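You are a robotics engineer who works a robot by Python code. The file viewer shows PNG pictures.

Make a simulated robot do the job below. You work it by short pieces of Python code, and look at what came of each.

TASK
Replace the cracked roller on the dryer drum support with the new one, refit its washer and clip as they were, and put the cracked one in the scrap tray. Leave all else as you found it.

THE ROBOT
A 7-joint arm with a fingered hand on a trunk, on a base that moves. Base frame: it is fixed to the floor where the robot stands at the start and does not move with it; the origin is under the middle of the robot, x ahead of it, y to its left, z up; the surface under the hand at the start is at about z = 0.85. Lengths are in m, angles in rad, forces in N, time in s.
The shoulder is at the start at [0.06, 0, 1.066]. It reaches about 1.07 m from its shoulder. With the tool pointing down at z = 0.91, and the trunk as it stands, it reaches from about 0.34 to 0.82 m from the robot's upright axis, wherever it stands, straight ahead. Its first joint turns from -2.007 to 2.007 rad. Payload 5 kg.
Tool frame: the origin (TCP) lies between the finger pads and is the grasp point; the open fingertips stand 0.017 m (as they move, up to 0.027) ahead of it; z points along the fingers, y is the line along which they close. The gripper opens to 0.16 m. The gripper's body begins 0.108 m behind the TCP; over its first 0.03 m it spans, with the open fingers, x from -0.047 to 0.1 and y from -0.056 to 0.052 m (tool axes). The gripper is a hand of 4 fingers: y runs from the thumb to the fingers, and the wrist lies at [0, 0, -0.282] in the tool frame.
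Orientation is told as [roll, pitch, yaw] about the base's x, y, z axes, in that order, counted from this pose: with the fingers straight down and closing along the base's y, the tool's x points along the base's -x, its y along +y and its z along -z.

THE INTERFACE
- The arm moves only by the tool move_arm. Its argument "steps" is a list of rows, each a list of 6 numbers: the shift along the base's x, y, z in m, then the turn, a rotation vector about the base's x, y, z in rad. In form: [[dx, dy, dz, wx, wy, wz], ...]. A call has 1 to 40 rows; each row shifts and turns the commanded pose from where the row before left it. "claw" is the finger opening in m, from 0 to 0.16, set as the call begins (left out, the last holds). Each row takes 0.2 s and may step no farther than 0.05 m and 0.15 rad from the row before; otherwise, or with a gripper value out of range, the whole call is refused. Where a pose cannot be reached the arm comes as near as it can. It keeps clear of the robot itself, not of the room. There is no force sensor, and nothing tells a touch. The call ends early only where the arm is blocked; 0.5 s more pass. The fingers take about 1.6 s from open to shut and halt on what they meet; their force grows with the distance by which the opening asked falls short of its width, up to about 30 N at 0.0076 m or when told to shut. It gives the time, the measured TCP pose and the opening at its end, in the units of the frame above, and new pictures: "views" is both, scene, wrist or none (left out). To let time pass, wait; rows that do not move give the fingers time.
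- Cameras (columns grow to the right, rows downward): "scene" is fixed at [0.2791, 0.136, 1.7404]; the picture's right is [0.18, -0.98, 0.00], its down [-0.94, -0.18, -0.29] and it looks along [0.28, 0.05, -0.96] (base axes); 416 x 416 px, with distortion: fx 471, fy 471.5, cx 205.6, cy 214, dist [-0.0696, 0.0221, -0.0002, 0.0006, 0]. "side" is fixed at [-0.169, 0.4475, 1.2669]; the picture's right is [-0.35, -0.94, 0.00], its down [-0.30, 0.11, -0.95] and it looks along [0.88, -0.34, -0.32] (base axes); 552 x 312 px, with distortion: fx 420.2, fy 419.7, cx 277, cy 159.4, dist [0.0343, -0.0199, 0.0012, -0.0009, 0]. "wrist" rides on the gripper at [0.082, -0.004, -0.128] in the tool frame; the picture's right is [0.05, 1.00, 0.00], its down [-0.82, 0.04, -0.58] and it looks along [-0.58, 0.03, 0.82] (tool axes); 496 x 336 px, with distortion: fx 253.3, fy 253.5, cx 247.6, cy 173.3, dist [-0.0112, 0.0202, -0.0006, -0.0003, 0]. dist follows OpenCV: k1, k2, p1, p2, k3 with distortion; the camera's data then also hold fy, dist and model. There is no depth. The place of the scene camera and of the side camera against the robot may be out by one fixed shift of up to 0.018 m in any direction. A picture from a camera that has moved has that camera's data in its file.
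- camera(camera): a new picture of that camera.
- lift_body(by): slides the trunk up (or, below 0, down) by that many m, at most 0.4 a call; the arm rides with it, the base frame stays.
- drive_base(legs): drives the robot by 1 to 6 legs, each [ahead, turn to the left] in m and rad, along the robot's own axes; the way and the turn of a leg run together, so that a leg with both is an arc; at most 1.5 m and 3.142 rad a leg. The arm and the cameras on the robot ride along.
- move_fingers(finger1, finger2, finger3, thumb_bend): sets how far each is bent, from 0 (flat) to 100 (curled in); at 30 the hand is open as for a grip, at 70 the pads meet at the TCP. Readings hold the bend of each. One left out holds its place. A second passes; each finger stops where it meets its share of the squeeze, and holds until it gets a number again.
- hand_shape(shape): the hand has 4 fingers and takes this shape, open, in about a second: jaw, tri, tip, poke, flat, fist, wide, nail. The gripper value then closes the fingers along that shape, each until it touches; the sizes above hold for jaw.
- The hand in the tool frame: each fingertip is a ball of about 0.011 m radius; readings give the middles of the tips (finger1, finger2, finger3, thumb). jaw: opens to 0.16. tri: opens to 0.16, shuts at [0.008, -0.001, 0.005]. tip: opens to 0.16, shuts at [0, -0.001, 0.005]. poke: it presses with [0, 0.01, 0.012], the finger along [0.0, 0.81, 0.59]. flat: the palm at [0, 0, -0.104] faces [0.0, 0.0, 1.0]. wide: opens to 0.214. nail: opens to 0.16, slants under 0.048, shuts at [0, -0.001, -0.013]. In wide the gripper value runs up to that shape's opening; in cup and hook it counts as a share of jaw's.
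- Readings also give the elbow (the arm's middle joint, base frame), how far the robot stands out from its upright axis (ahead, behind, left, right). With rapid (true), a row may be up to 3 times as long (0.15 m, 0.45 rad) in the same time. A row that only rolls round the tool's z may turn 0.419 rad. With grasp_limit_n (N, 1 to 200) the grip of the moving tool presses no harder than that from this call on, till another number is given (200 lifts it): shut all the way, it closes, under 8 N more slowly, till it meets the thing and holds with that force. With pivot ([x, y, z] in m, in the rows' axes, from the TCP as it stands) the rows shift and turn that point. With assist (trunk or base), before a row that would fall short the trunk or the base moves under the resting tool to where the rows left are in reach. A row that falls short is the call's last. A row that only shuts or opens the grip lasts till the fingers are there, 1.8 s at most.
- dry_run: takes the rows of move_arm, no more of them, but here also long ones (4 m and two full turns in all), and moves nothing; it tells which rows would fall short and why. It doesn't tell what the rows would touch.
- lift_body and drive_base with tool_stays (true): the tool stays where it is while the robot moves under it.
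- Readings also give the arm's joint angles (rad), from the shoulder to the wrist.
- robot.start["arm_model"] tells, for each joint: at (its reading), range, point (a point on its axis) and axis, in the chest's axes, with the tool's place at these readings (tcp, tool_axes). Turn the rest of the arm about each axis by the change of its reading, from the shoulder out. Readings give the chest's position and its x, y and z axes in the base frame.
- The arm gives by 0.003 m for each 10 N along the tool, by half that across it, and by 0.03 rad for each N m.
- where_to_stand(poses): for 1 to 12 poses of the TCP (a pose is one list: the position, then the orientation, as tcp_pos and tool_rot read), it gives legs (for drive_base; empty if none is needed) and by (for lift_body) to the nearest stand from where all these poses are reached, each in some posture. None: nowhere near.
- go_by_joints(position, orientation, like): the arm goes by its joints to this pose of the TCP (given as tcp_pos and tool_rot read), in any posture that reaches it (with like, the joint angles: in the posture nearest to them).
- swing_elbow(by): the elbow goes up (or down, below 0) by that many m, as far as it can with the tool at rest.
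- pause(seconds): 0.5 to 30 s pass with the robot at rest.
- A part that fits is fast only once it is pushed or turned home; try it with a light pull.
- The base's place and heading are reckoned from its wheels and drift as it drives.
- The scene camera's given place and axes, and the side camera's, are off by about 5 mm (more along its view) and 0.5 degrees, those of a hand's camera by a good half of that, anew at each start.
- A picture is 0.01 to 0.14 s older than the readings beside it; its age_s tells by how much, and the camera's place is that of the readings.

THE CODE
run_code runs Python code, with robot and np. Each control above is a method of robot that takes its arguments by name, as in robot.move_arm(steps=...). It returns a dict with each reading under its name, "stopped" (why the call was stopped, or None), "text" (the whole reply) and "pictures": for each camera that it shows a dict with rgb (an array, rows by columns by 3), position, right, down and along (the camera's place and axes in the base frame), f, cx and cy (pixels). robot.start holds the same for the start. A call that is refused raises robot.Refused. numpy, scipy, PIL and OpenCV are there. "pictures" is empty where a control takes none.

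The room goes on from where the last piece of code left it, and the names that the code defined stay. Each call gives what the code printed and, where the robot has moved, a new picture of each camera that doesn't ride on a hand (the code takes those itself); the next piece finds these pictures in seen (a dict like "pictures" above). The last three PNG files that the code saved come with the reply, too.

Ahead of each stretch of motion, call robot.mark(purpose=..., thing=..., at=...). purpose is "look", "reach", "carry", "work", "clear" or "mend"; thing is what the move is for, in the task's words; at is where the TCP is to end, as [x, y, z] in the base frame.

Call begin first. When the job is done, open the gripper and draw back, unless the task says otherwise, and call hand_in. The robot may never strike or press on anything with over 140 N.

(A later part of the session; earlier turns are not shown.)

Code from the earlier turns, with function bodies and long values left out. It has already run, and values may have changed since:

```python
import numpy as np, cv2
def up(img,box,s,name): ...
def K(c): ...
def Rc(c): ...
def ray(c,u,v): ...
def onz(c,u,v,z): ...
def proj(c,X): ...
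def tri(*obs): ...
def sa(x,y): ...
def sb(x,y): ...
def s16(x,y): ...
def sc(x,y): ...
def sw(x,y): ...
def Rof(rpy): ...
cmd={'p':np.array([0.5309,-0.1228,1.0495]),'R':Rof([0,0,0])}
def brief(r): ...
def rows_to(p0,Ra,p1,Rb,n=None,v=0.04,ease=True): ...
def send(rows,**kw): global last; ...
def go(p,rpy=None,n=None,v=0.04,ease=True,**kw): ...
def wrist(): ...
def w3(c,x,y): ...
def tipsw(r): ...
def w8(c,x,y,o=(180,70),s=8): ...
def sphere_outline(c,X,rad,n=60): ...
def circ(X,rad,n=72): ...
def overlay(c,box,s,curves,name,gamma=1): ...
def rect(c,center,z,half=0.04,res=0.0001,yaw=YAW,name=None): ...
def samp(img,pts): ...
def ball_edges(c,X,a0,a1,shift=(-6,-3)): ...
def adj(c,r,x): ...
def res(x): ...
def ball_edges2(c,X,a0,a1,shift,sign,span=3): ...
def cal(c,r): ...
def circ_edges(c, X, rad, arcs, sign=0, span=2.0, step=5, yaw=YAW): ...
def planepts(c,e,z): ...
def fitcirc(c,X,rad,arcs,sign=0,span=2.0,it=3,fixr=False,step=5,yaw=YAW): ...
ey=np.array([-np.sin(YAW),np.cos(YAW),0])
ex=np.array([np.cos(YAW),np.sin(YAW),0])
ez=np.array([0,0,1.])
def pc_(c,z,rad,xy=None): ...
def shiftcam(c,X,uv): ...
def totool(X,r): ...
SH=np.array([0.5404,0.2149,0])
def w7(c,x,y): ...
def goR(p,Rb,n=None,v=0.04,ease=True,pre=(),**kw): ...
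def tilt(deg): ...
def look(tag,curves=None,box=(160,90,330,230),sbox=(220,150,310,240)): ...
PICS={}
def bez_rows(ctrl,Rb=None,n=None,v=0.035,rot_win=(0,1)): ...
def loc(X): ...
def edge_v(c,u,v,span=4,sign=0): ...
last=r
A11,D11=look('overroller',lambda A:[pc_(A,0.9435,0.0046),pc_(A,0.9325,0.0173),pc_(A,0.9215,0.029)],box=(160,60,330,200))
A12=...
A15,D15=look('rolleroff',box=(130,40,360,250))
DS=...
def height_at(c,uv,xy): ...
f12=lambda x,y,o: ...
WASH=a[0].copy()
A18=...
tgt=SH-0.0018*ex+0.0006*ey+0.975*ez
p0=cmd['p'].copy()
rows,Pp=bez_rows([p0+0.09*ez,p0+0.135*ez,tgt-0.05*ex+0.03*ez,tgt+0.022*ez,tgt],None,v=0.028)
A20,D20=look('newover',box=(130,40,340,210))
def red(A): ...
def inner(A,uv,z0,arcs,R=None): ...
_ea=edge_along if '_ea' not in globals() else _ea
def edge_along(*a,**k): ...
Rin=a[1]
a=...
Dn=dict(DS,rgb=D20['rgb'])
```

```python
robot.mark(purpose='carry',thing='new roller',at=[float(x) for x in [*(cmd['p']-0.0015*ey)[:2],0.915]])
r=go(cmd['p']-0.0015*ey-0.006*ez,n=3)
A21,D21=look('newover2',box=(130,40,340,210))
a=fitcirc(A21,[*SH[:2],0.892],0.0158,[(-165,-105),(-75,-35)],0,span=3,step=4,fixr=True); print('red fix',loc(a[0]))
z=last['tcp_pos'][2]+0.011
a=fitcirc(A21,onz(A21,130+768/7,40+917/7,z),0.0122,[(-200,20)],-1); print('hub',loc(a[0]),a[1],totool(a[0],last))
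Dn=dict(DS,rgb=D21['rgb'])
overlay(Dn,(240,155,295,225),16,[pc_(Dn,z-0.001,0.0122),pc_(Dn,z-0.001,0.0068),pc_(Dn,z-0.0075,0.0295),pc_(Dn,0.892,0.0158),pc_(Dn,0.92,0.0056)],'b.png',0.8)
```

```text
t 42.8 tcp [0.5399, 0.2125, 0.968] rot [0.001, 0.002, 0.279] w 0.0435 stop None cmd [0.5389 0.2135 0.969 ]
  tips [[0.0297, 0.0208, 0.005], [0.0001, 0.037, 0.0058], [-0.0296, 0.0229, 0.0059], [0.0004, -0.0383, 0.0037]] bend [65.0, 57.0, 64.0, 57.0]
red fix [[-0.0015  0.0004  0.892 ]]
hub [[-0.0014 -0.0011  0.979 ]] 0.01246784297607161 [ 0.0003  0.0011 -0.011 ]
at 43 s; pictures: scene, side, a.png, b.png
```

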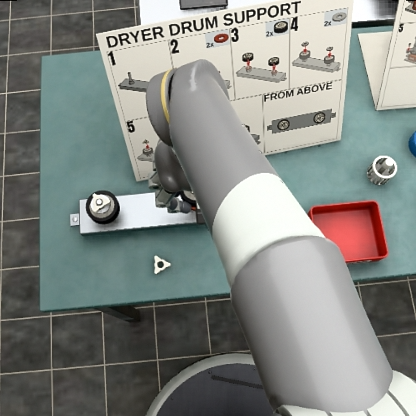

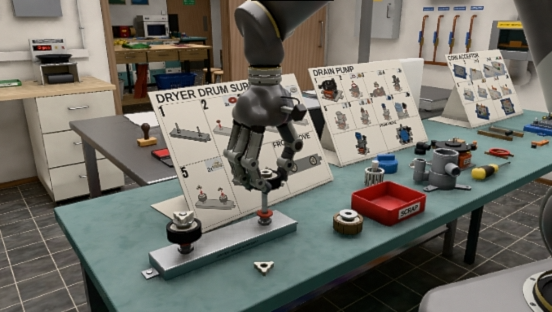

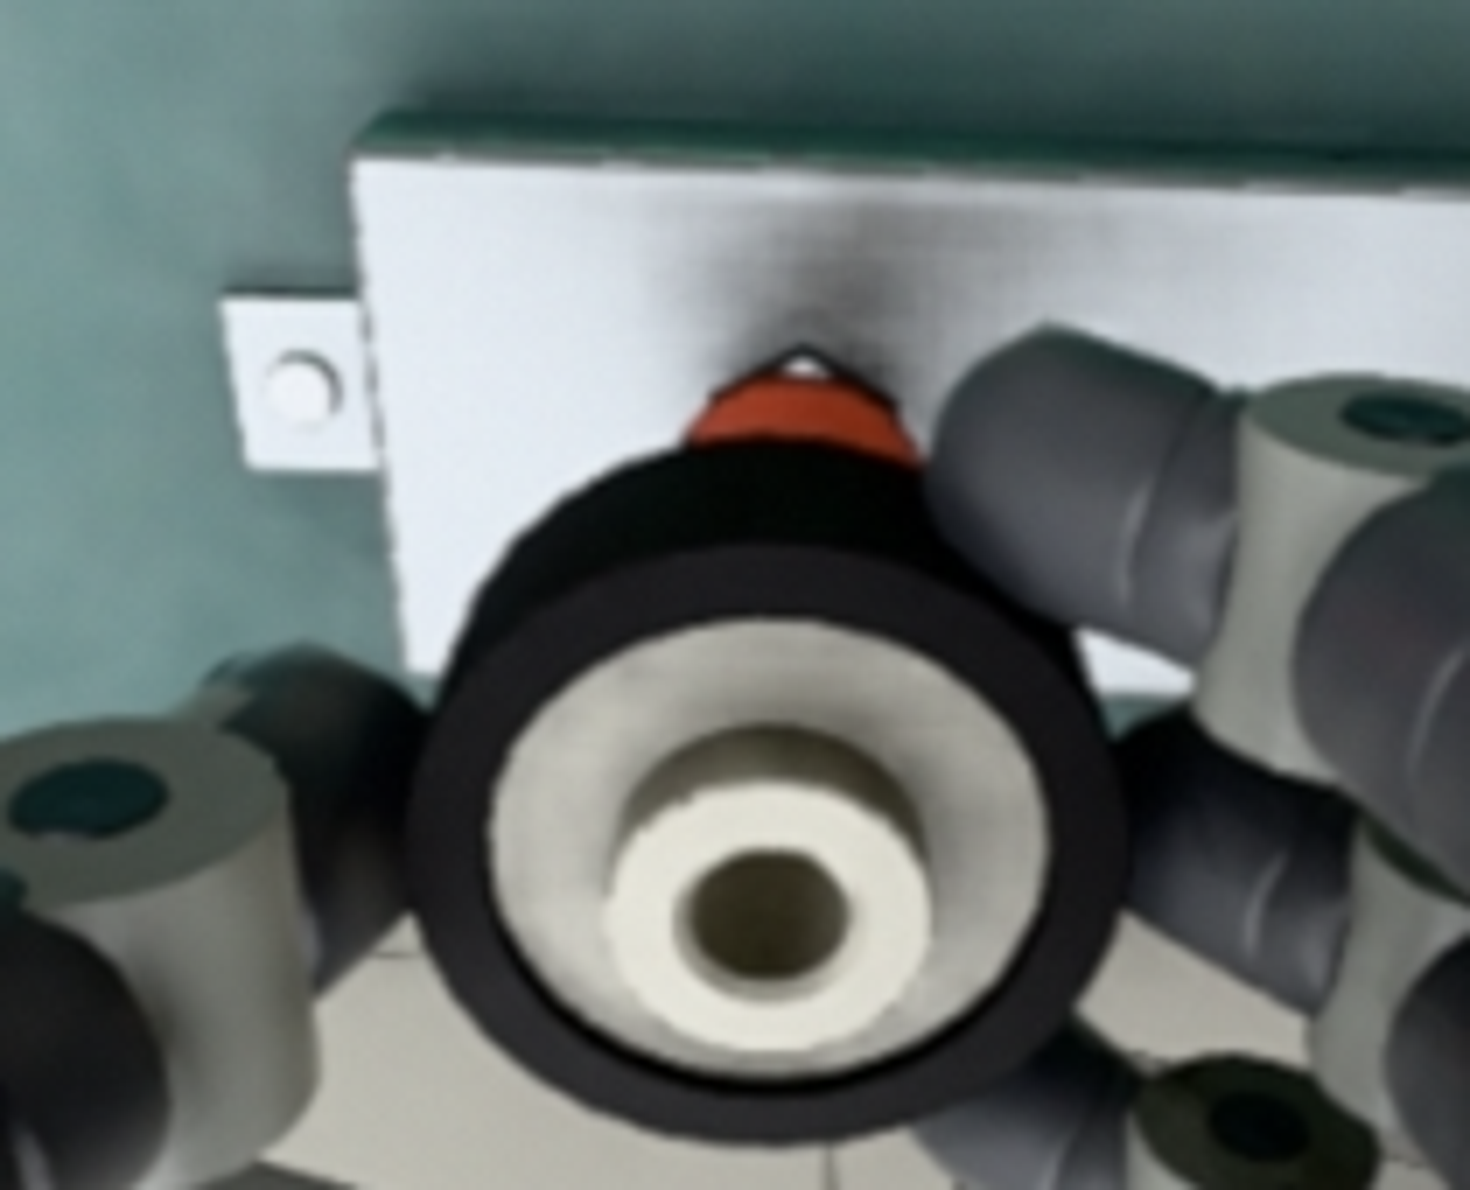

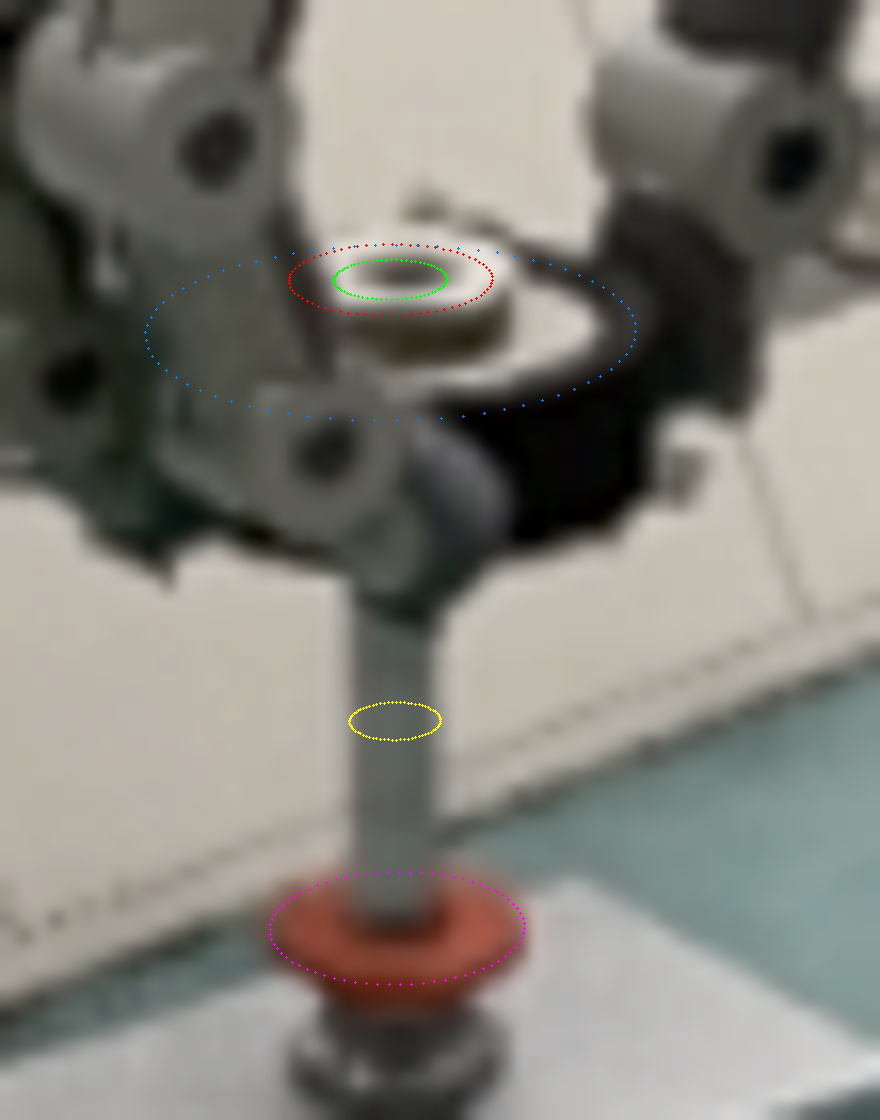

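```python
d=0.0012*ex+0.001*ey
rows=[list(d/2)+[0,0,0],list(d/2-0.0005*ez)+[0,0,0]]+[[0,0,-k,0,0,0] for k in (0.0015,0.002,0.002,0.003,0.003)]
r=send(rows)
def chk(tag):
    A,D=look(tag,box=(130,40,340,210))
    z=last['tcp_pos'][2]+0.011
    a=fitcirc(A,onz(A,130+768/7,40+917/7,z),0.0122,[(-200,20)],-1,span=3); print('hub',loc(a[0]),a[1],totool(a[0],last),proj(A,a[0]))
    Dn=dict(DS,rgb=D['rgb'])
    overlay(Dn,(240,155,295,225),16,[pc_(Dn,z-0.001,0.0122),pc_(Dn,z-0.001,0.0068),pc_(Dn,z-0.0075,0.0295),pc_(Dn,0.892,0.0158),pc_(Dn,0.92,0.0056)],'b.png',0.8)
    return A,D
A22,D22=chk('newin1')
```

```text
t 44.7 tcp [0.5396, 0.2154, 0.9568] rot [0.001, 0.001, 0.28] w 0.0435 stop None cmd [0.5398 0.2148 0.957 ]
  tips [[0.0297, 0.0208, 0.005], [0.0001, 0.037, 0.0058], [-0.0296, 0.0229, 0.0059], [0.0004, -0.0383, 0.0037]] bend [65.0, 57.0, 64.0, 56.0]
hub [[-0.0018  0.0011  0.9678]] 0.012177879700147585 [ 0.0012  0.0005 -0.011 ] [[239.5951 171.2441]]
at 45 s; pictures: scene, side, a.png, b.png
```

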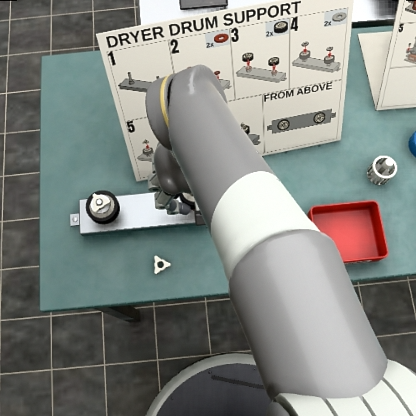

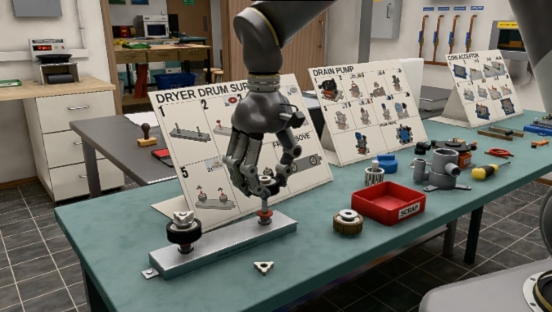

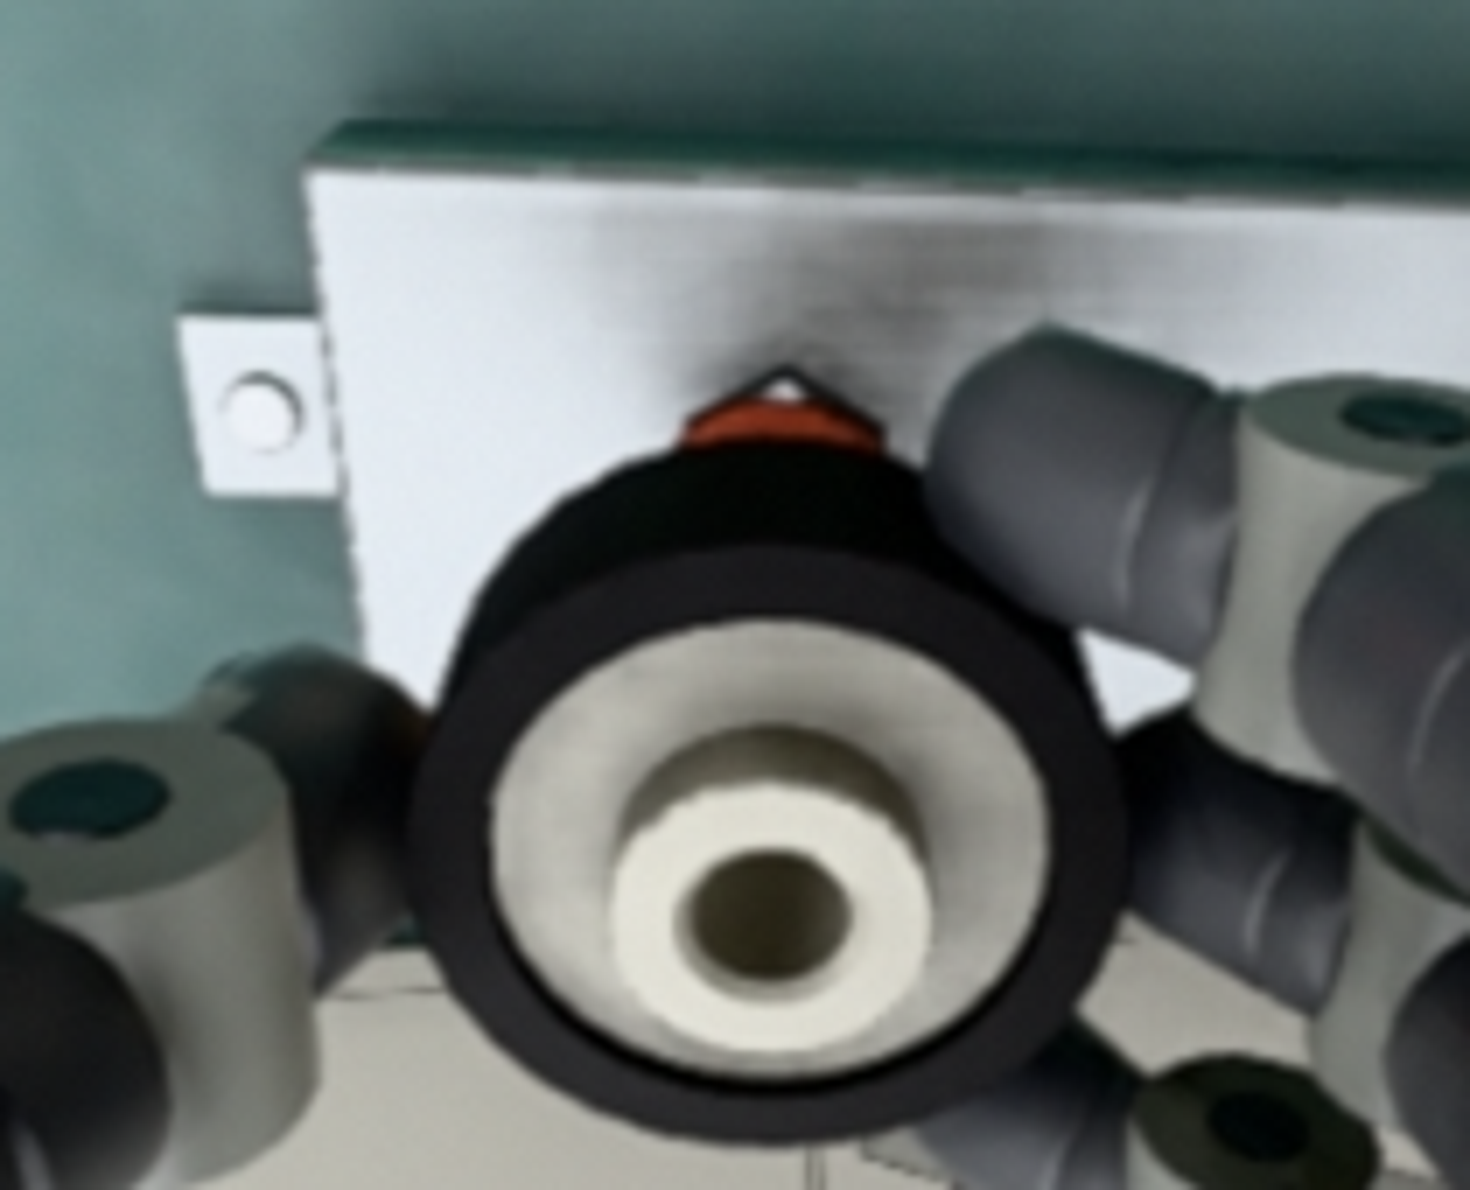

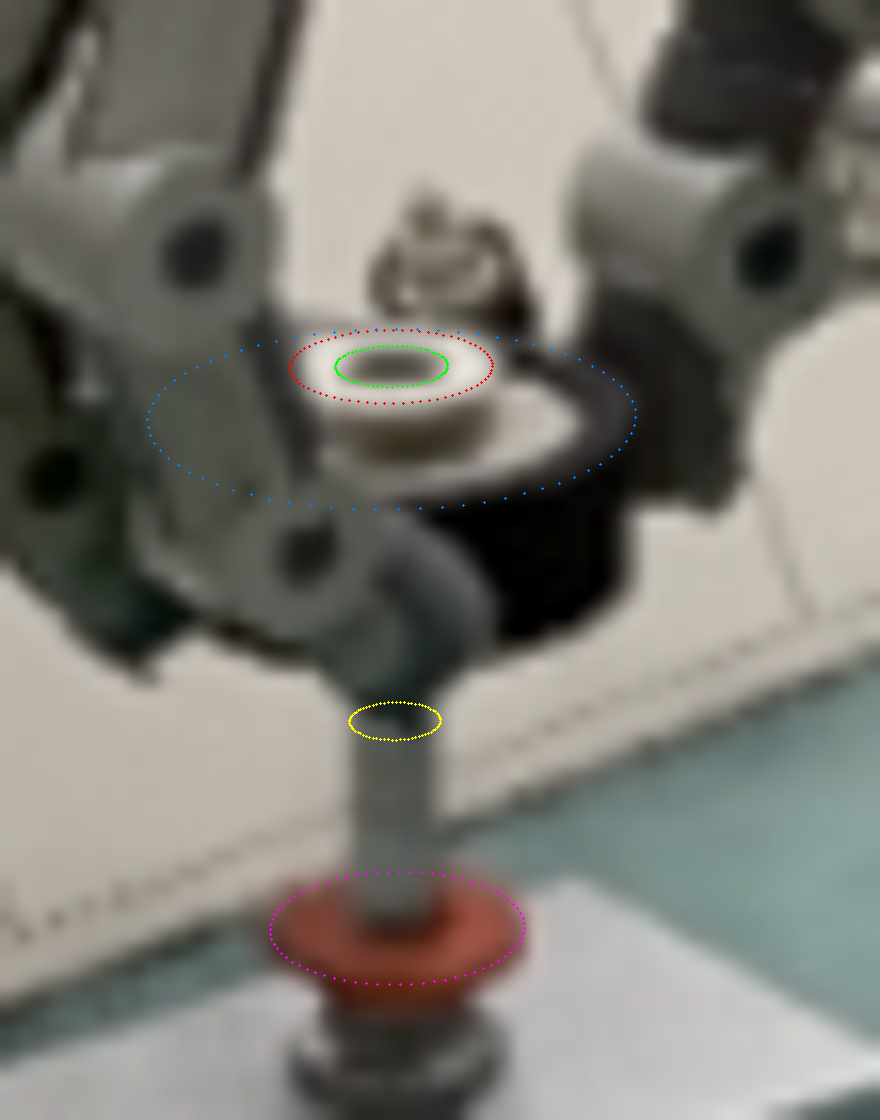

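```python
r=go([*cmd['p'][:2],0.9142],n=8)
A23,D23=look('newin2',box=(130,60,340,230))
up(D11['rgb'],(220,150,310,240),12,'c.png')
```

```text
t 46.6 tcp [0.5391, 0.2143, 0.9163] rot [0.005, 0.0, 0.278] w 0.0431 stop None cmd [0.5398 0.2148 0.9142]
  tips [[0.0297, 0.0208, 0.005], [0.0001, 0.037, 0.0058], [-0.0296, 0.0229, 0.0059], [0.0004, -0.0383, 0.0037]] bend [65.0, 57.0, 64.0, 57.0]
at 47 s; pictures: scene, side, a.png, b.png, c.png
```

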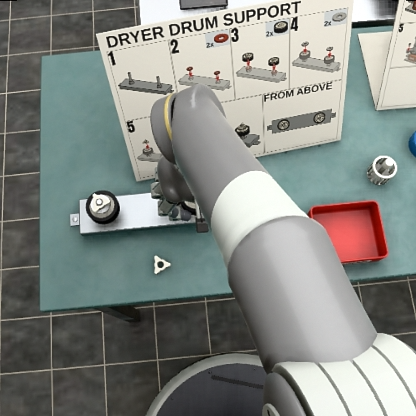

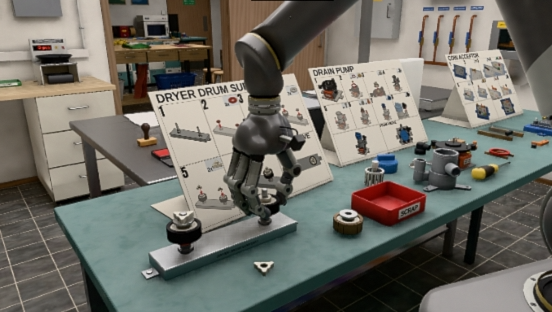

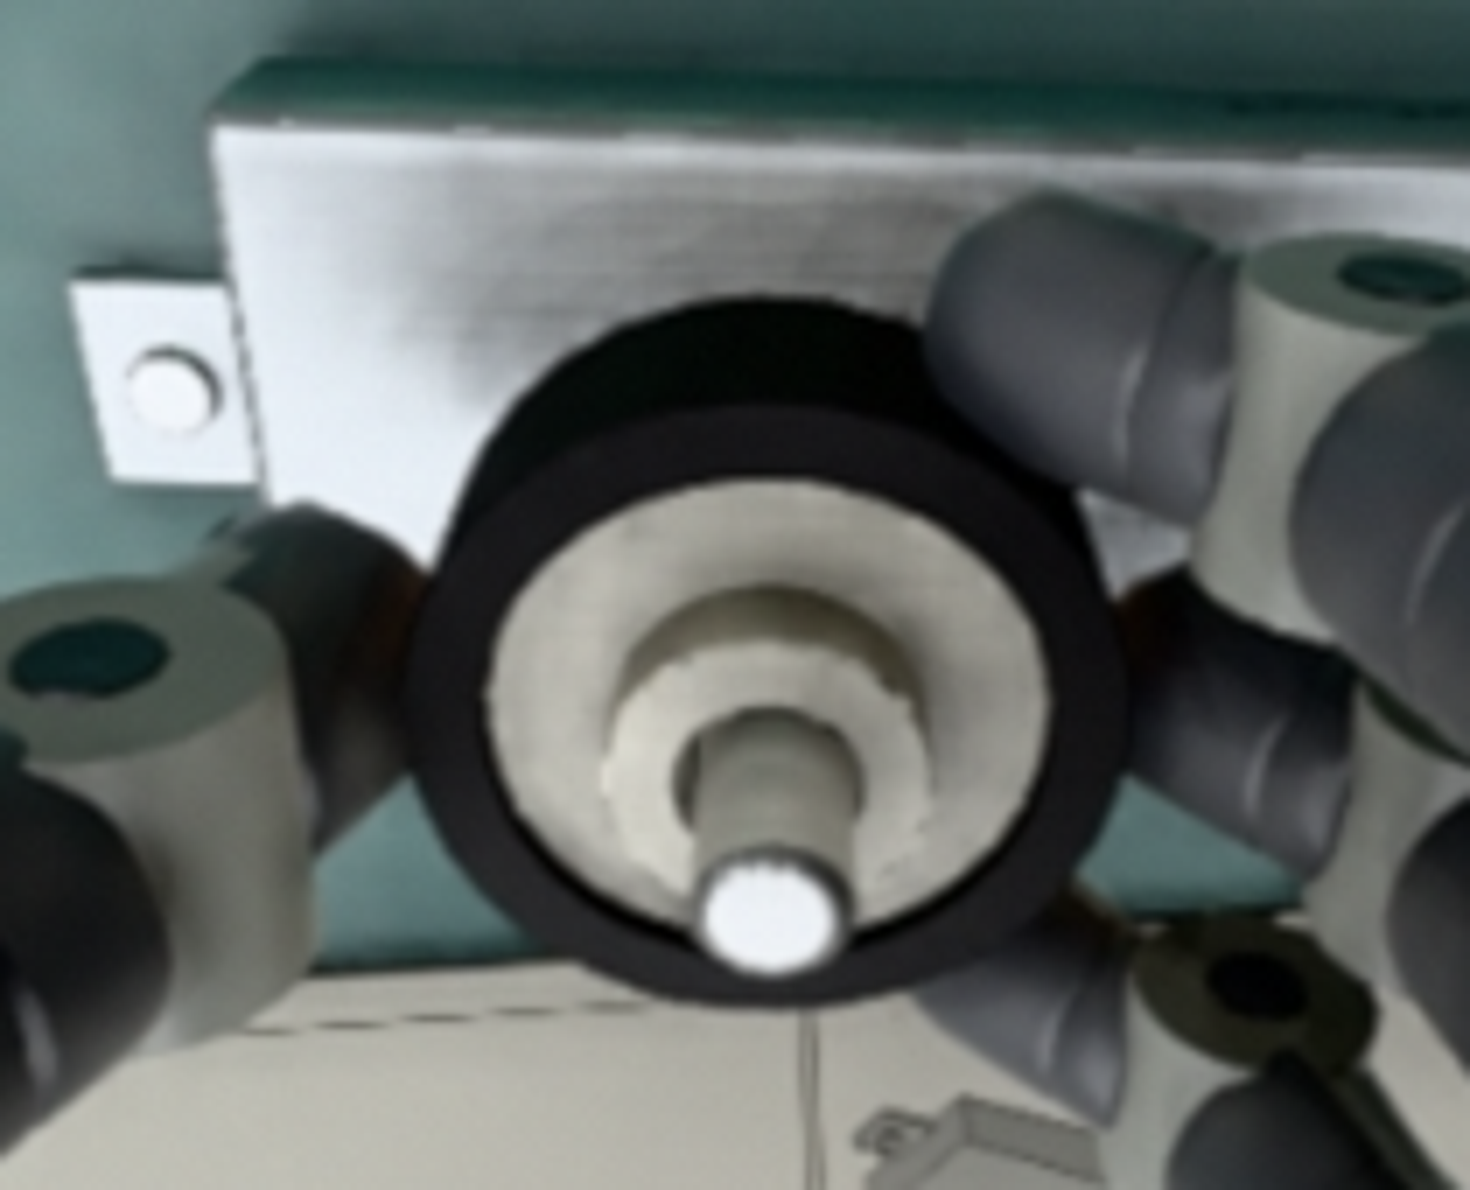

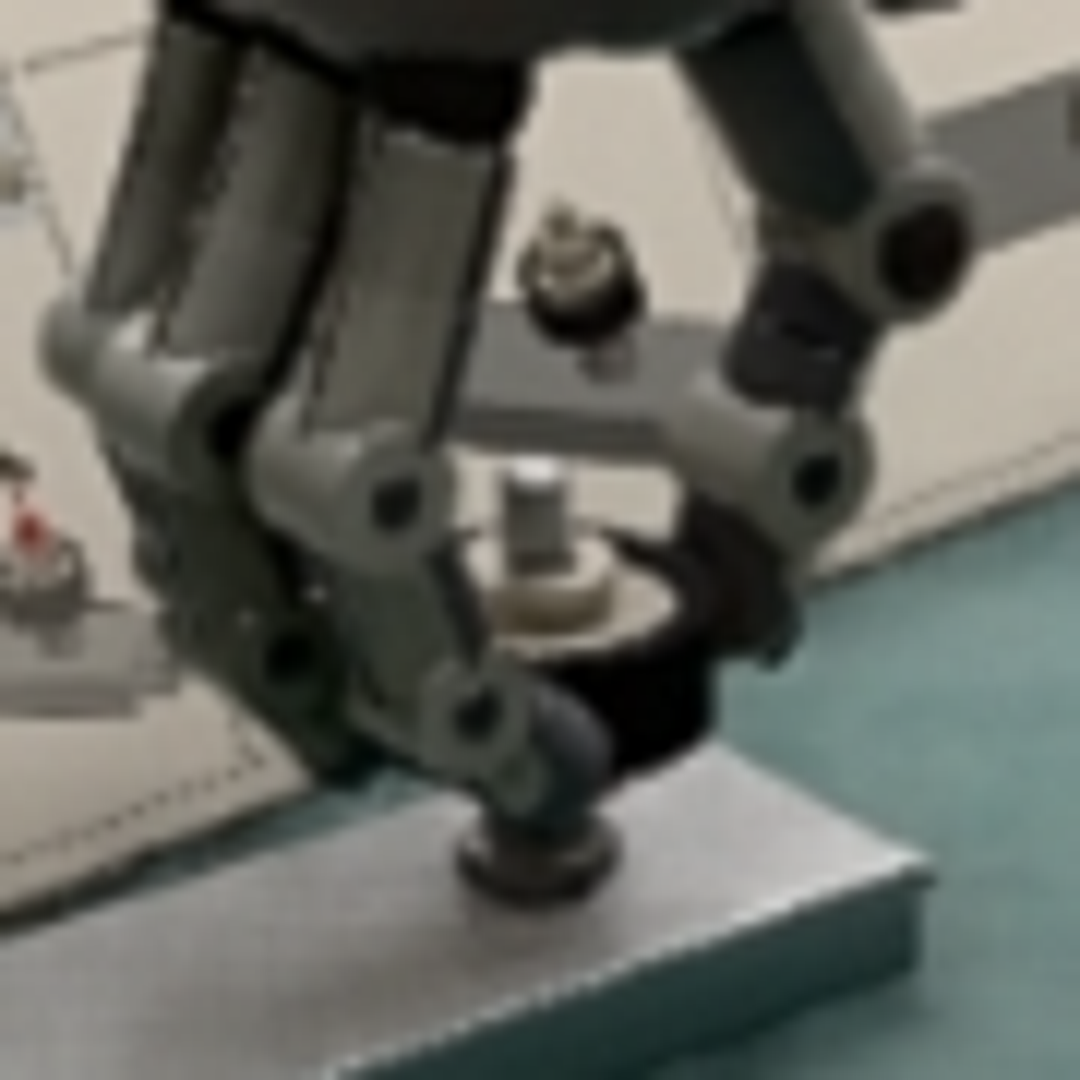

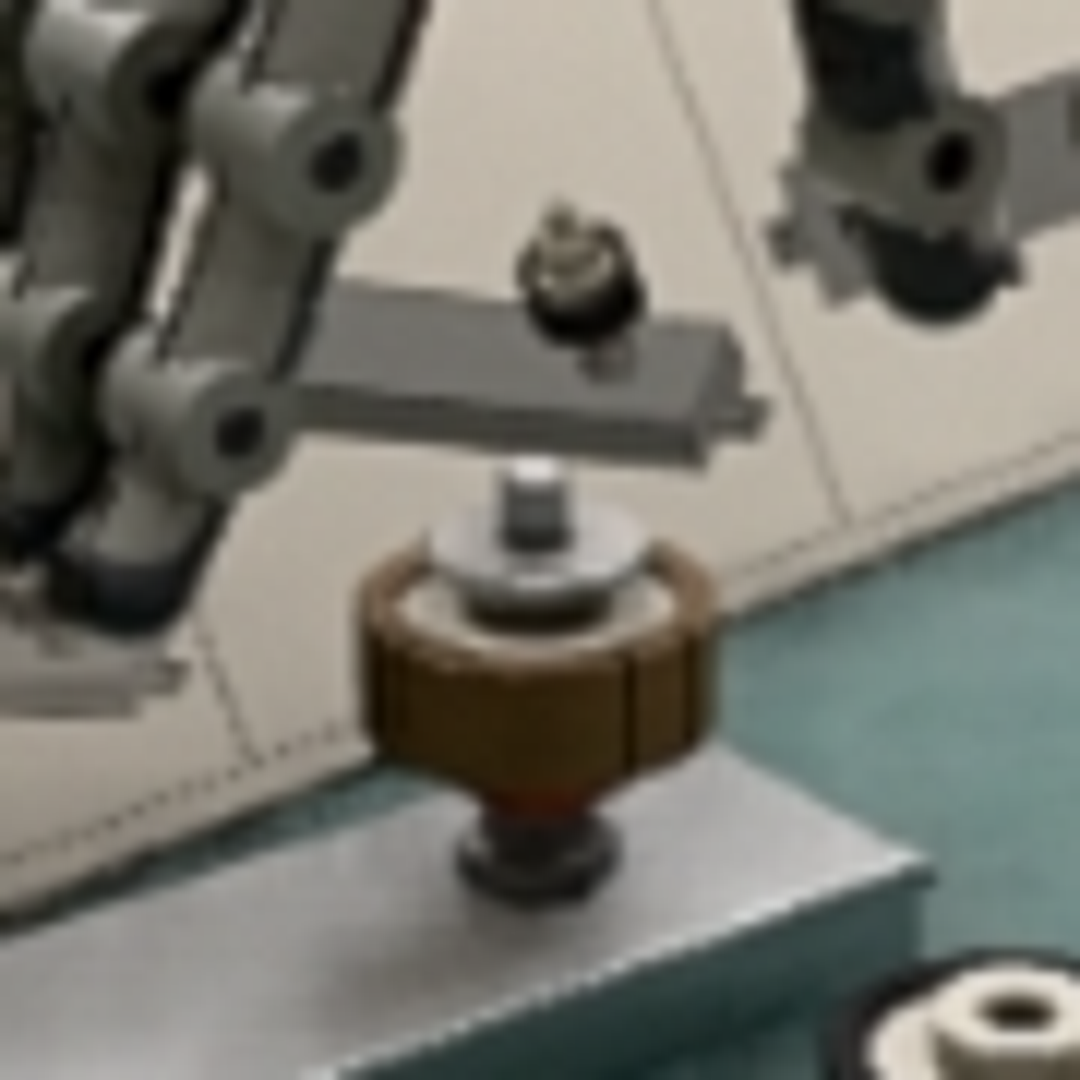

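```python
robot.mark(purpose='clear',thing='new roller',at=[float(x) for x in [*cmd['p'][:2],0.96]])
r=send([[0]*6],claw=0.078)
A24,D24=look('newfree',box=(130,60,340,230)); up(D24['rgb'],(220,150,310,240),12,'c.png')
WXY=np.r_[WASH[:2],0]
tgt=WXY+0.0003*ex+0.0005*ey+0.928*ez
p0=cmd['p'].copy()
rows,Pp=bez_rows([p0+0.06*ez,p0+0.075*ez-0.03*ex,tgt+0.05*ez+0.05*ey,tgt+0.03*ez,tgt],tilt(1.5),v=0.035)
print(loc(Pp))
robot.mark(purpose='reach',thing='washer',at=[float(x) for x in WXY+0.8935*ez])
r=send(rows)
r=robot.hand_shape(shape='tip'); last=r; brief(r)
A25,D25=look('overwasher',lambda A:[pc_(A,0.8878,0.01736,WASH)],box=(150,60,330,200),sbox=(290,160,390,260))
a=fitcirc(A25,WASH,0.0174,[(0,355)],-1,span=4); print('washer',loc(a[0]),a[1],a[3],totool(a[0],last))
```

```text
t 47.8 tcp [0.5394, 0.2145, 0.9134] rot [0.002, 0.002, 0.279] w 0.0793 stop None cmd [0.5398 0.2148 0.9142]
  tips [[0.0301, 0.0502, 0.0062], [-0.0007, 0.0512, 0.0061], [-0.0302, 0.0484, 0.0056], [-0.0005, -0.0532, 0.004]] bend [50.0, 50.0, 51.0, 50.0]
[[-0.0006  0.0001  0.9142]
 [-0.0007  0.0001  0.9206]
 [-0.003  -0.0005  0.9376]
 [-0.0136 -0.0063  0.9595]
 [-0.0341 -0.0248  0.9724]
 [-0.0551 -0.0508  0.9744]
 [-0.0726 -0.0791  0.9699]
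 [-0.0851 -0.1057  0.9609]
 [-0.0919 -0.1265  0.9482]
 [-0.0936 -0.1361  0.9343]
 [-0.0936 -0.1371  0.928 ]]
t 50.2 tcp [0.4905, 0.0566, 0.9265] rot [0.027, 0.003, 0.282] w 0.0787 stop None cmd [0.4882 0.0573 0.928 ]
  tips [[0.0301, 0.0502, 0.0062], [-0.0006, 0.0494, 0.0063], [-0.0294, 0.0504, 0.0055], [0.0, -0.0526, 0.0038]] bend [50.0, 51.0, 50.0, 50.0]
t 51.1 tcp [0.4904, 0.0569, 0.9269] rot [0.027, 0.003, 0.282] w 0.1593 stop None cmd [0.4882 0.0573 0.928 ]
  tips [[0.0311, 0.1212, -0.0121], [0.0001, 0.0901, 0.0063], [-0.03, 0.1212, -0.0113], [0.0002, -0.0892, 0.0062]] bend [4.0, 30.0, 5.0, 31.0]
washer [[-0.0928 -0.1382  0.8878]] 0.017504967694222717 0.08101200451848464 [ 0.0011 -0.0012  0.0391]
at 51 s; pictures: scene, side, c.png, a.png, b.png
```

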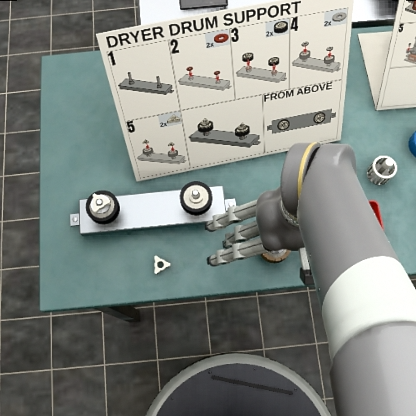

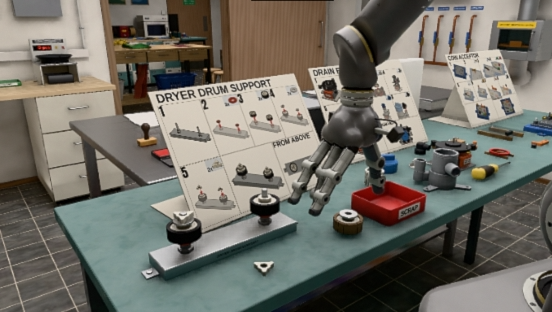

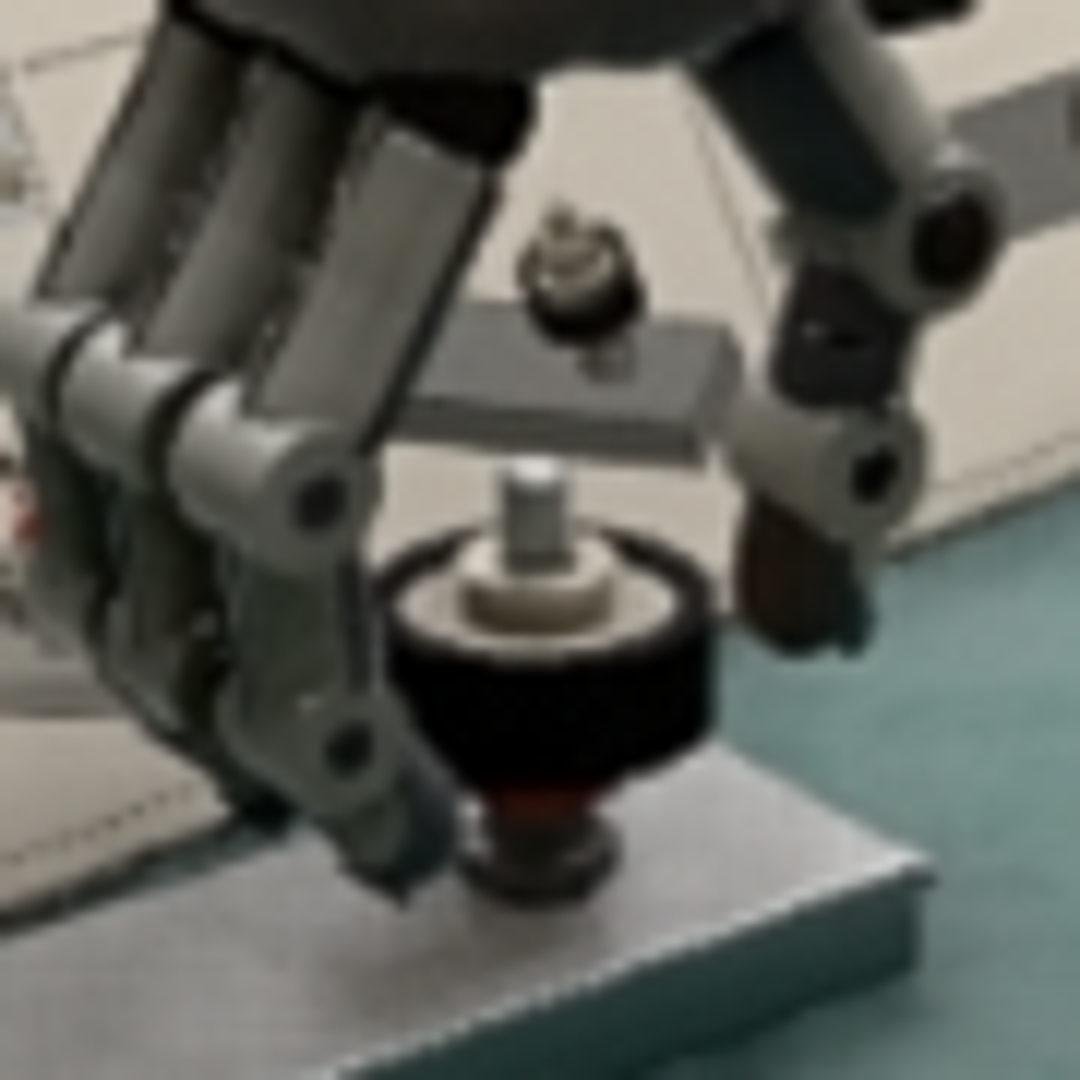

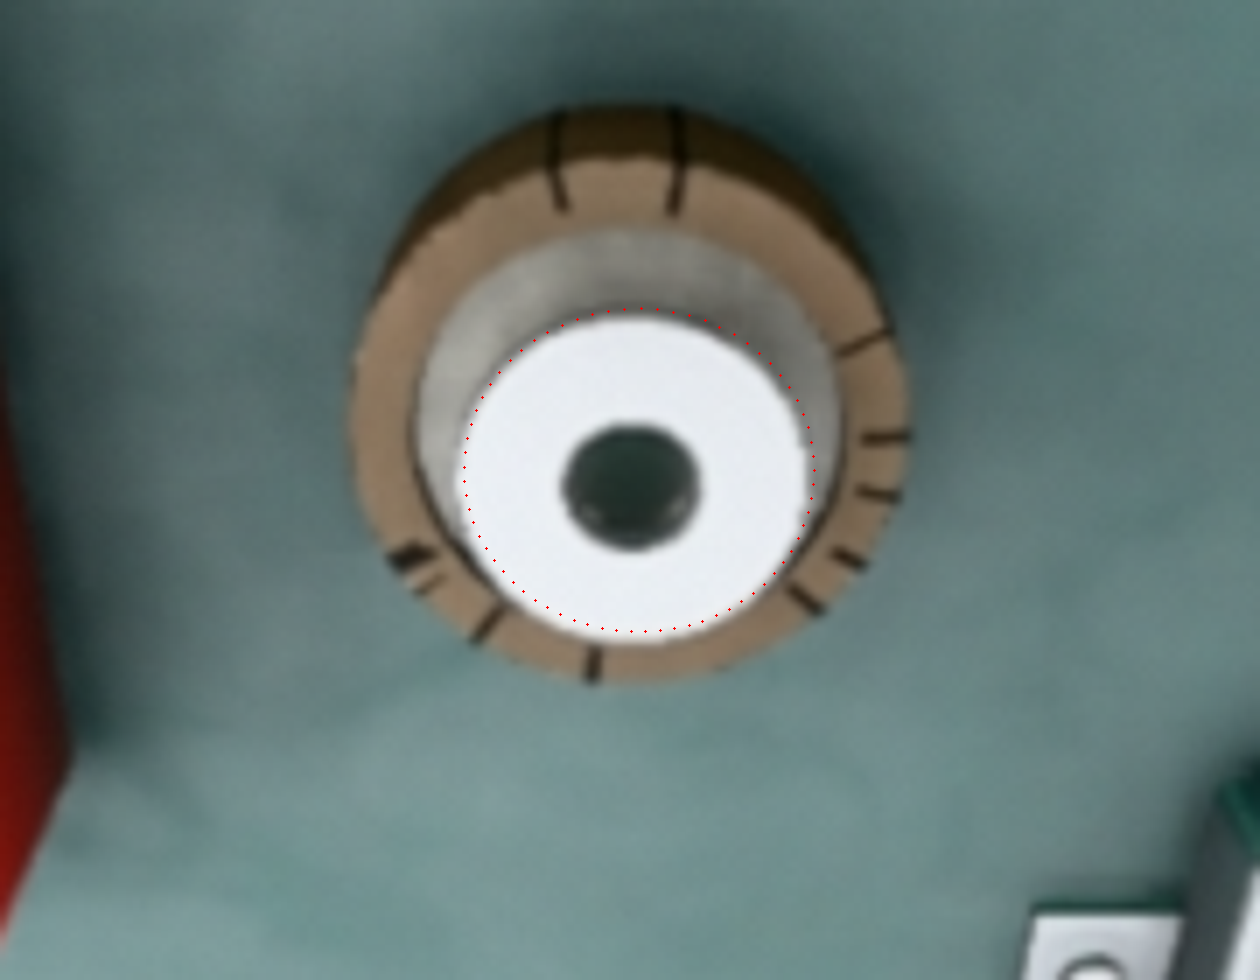

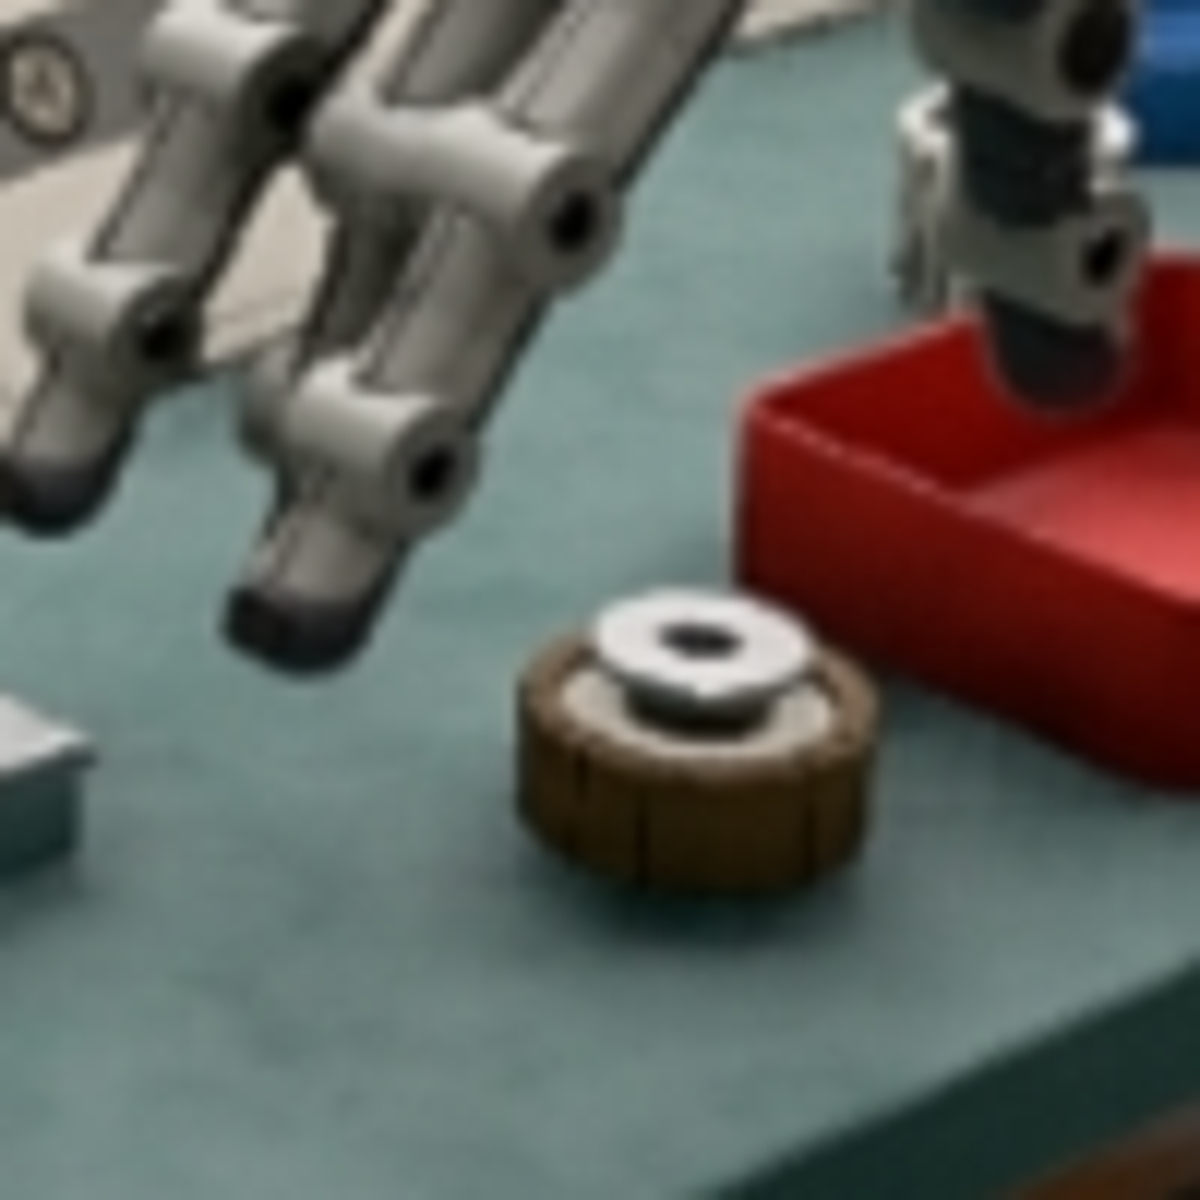

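```python
tgt=np.r_[cmd['p'][:2],0.8935]
r=go(tgt,n=8,claw=0.05)
A26,D26=look('atwasher',lambda A:[pc_(A,0.8878,0.01736,WASH)]+[sphere_outline(A,tipsw(last)[i],0.0105) for i in(1,3)],box=(150,80,330,220),sbox=(290,160,390,260))
def bysize(A,uv,R,arcs=[(0,355)],z0=None,span=3,sign=-1):
    z0=last['tcp_pos'][2]-0.006 if z0 is None else z0
    a=fitcirc(A,onz(A,*uv,z0),R,arcs,sign,span=span); o=A['position']; return o+(a[0]-o)*R/a[1],a[0],a[1],a[3]
X=bysize(A26,proj(A26,WASH)[0],0.0174); print(X,loc(X[0]),totool(X[0],last),totool(X[1],last))
```

```text
t 53.2 tcp [0.4896, 0.0546, 0.9014] rot [-0.018, -0.007, 0.281] w 0.0614 stop None cmd [0.4882 0.0573 0.8935]
  tips [[0.0291, 0.1137, -0.0041], [-0.0001, 0.0238, 0.0021], [-0.0309, 0.1164, -0.0086], [0.0001, -0.0529, 0.0029]] bend [11.0, 65.0, 8.0, 50.0]
(array([0.4858, 0.0566, 0.8909]), array([0.4833, 0.056 , 0.8954]), np.float64(0.01680679040208597), np.float64(0.8037331243568279)) [[-0.0961 -0.1371  0.8909]] [0.0031 0.0032 0.0104] [0.0057 0.0032 0.0059]
at 53 s; pictures: scene, side, a.png, b.png
```

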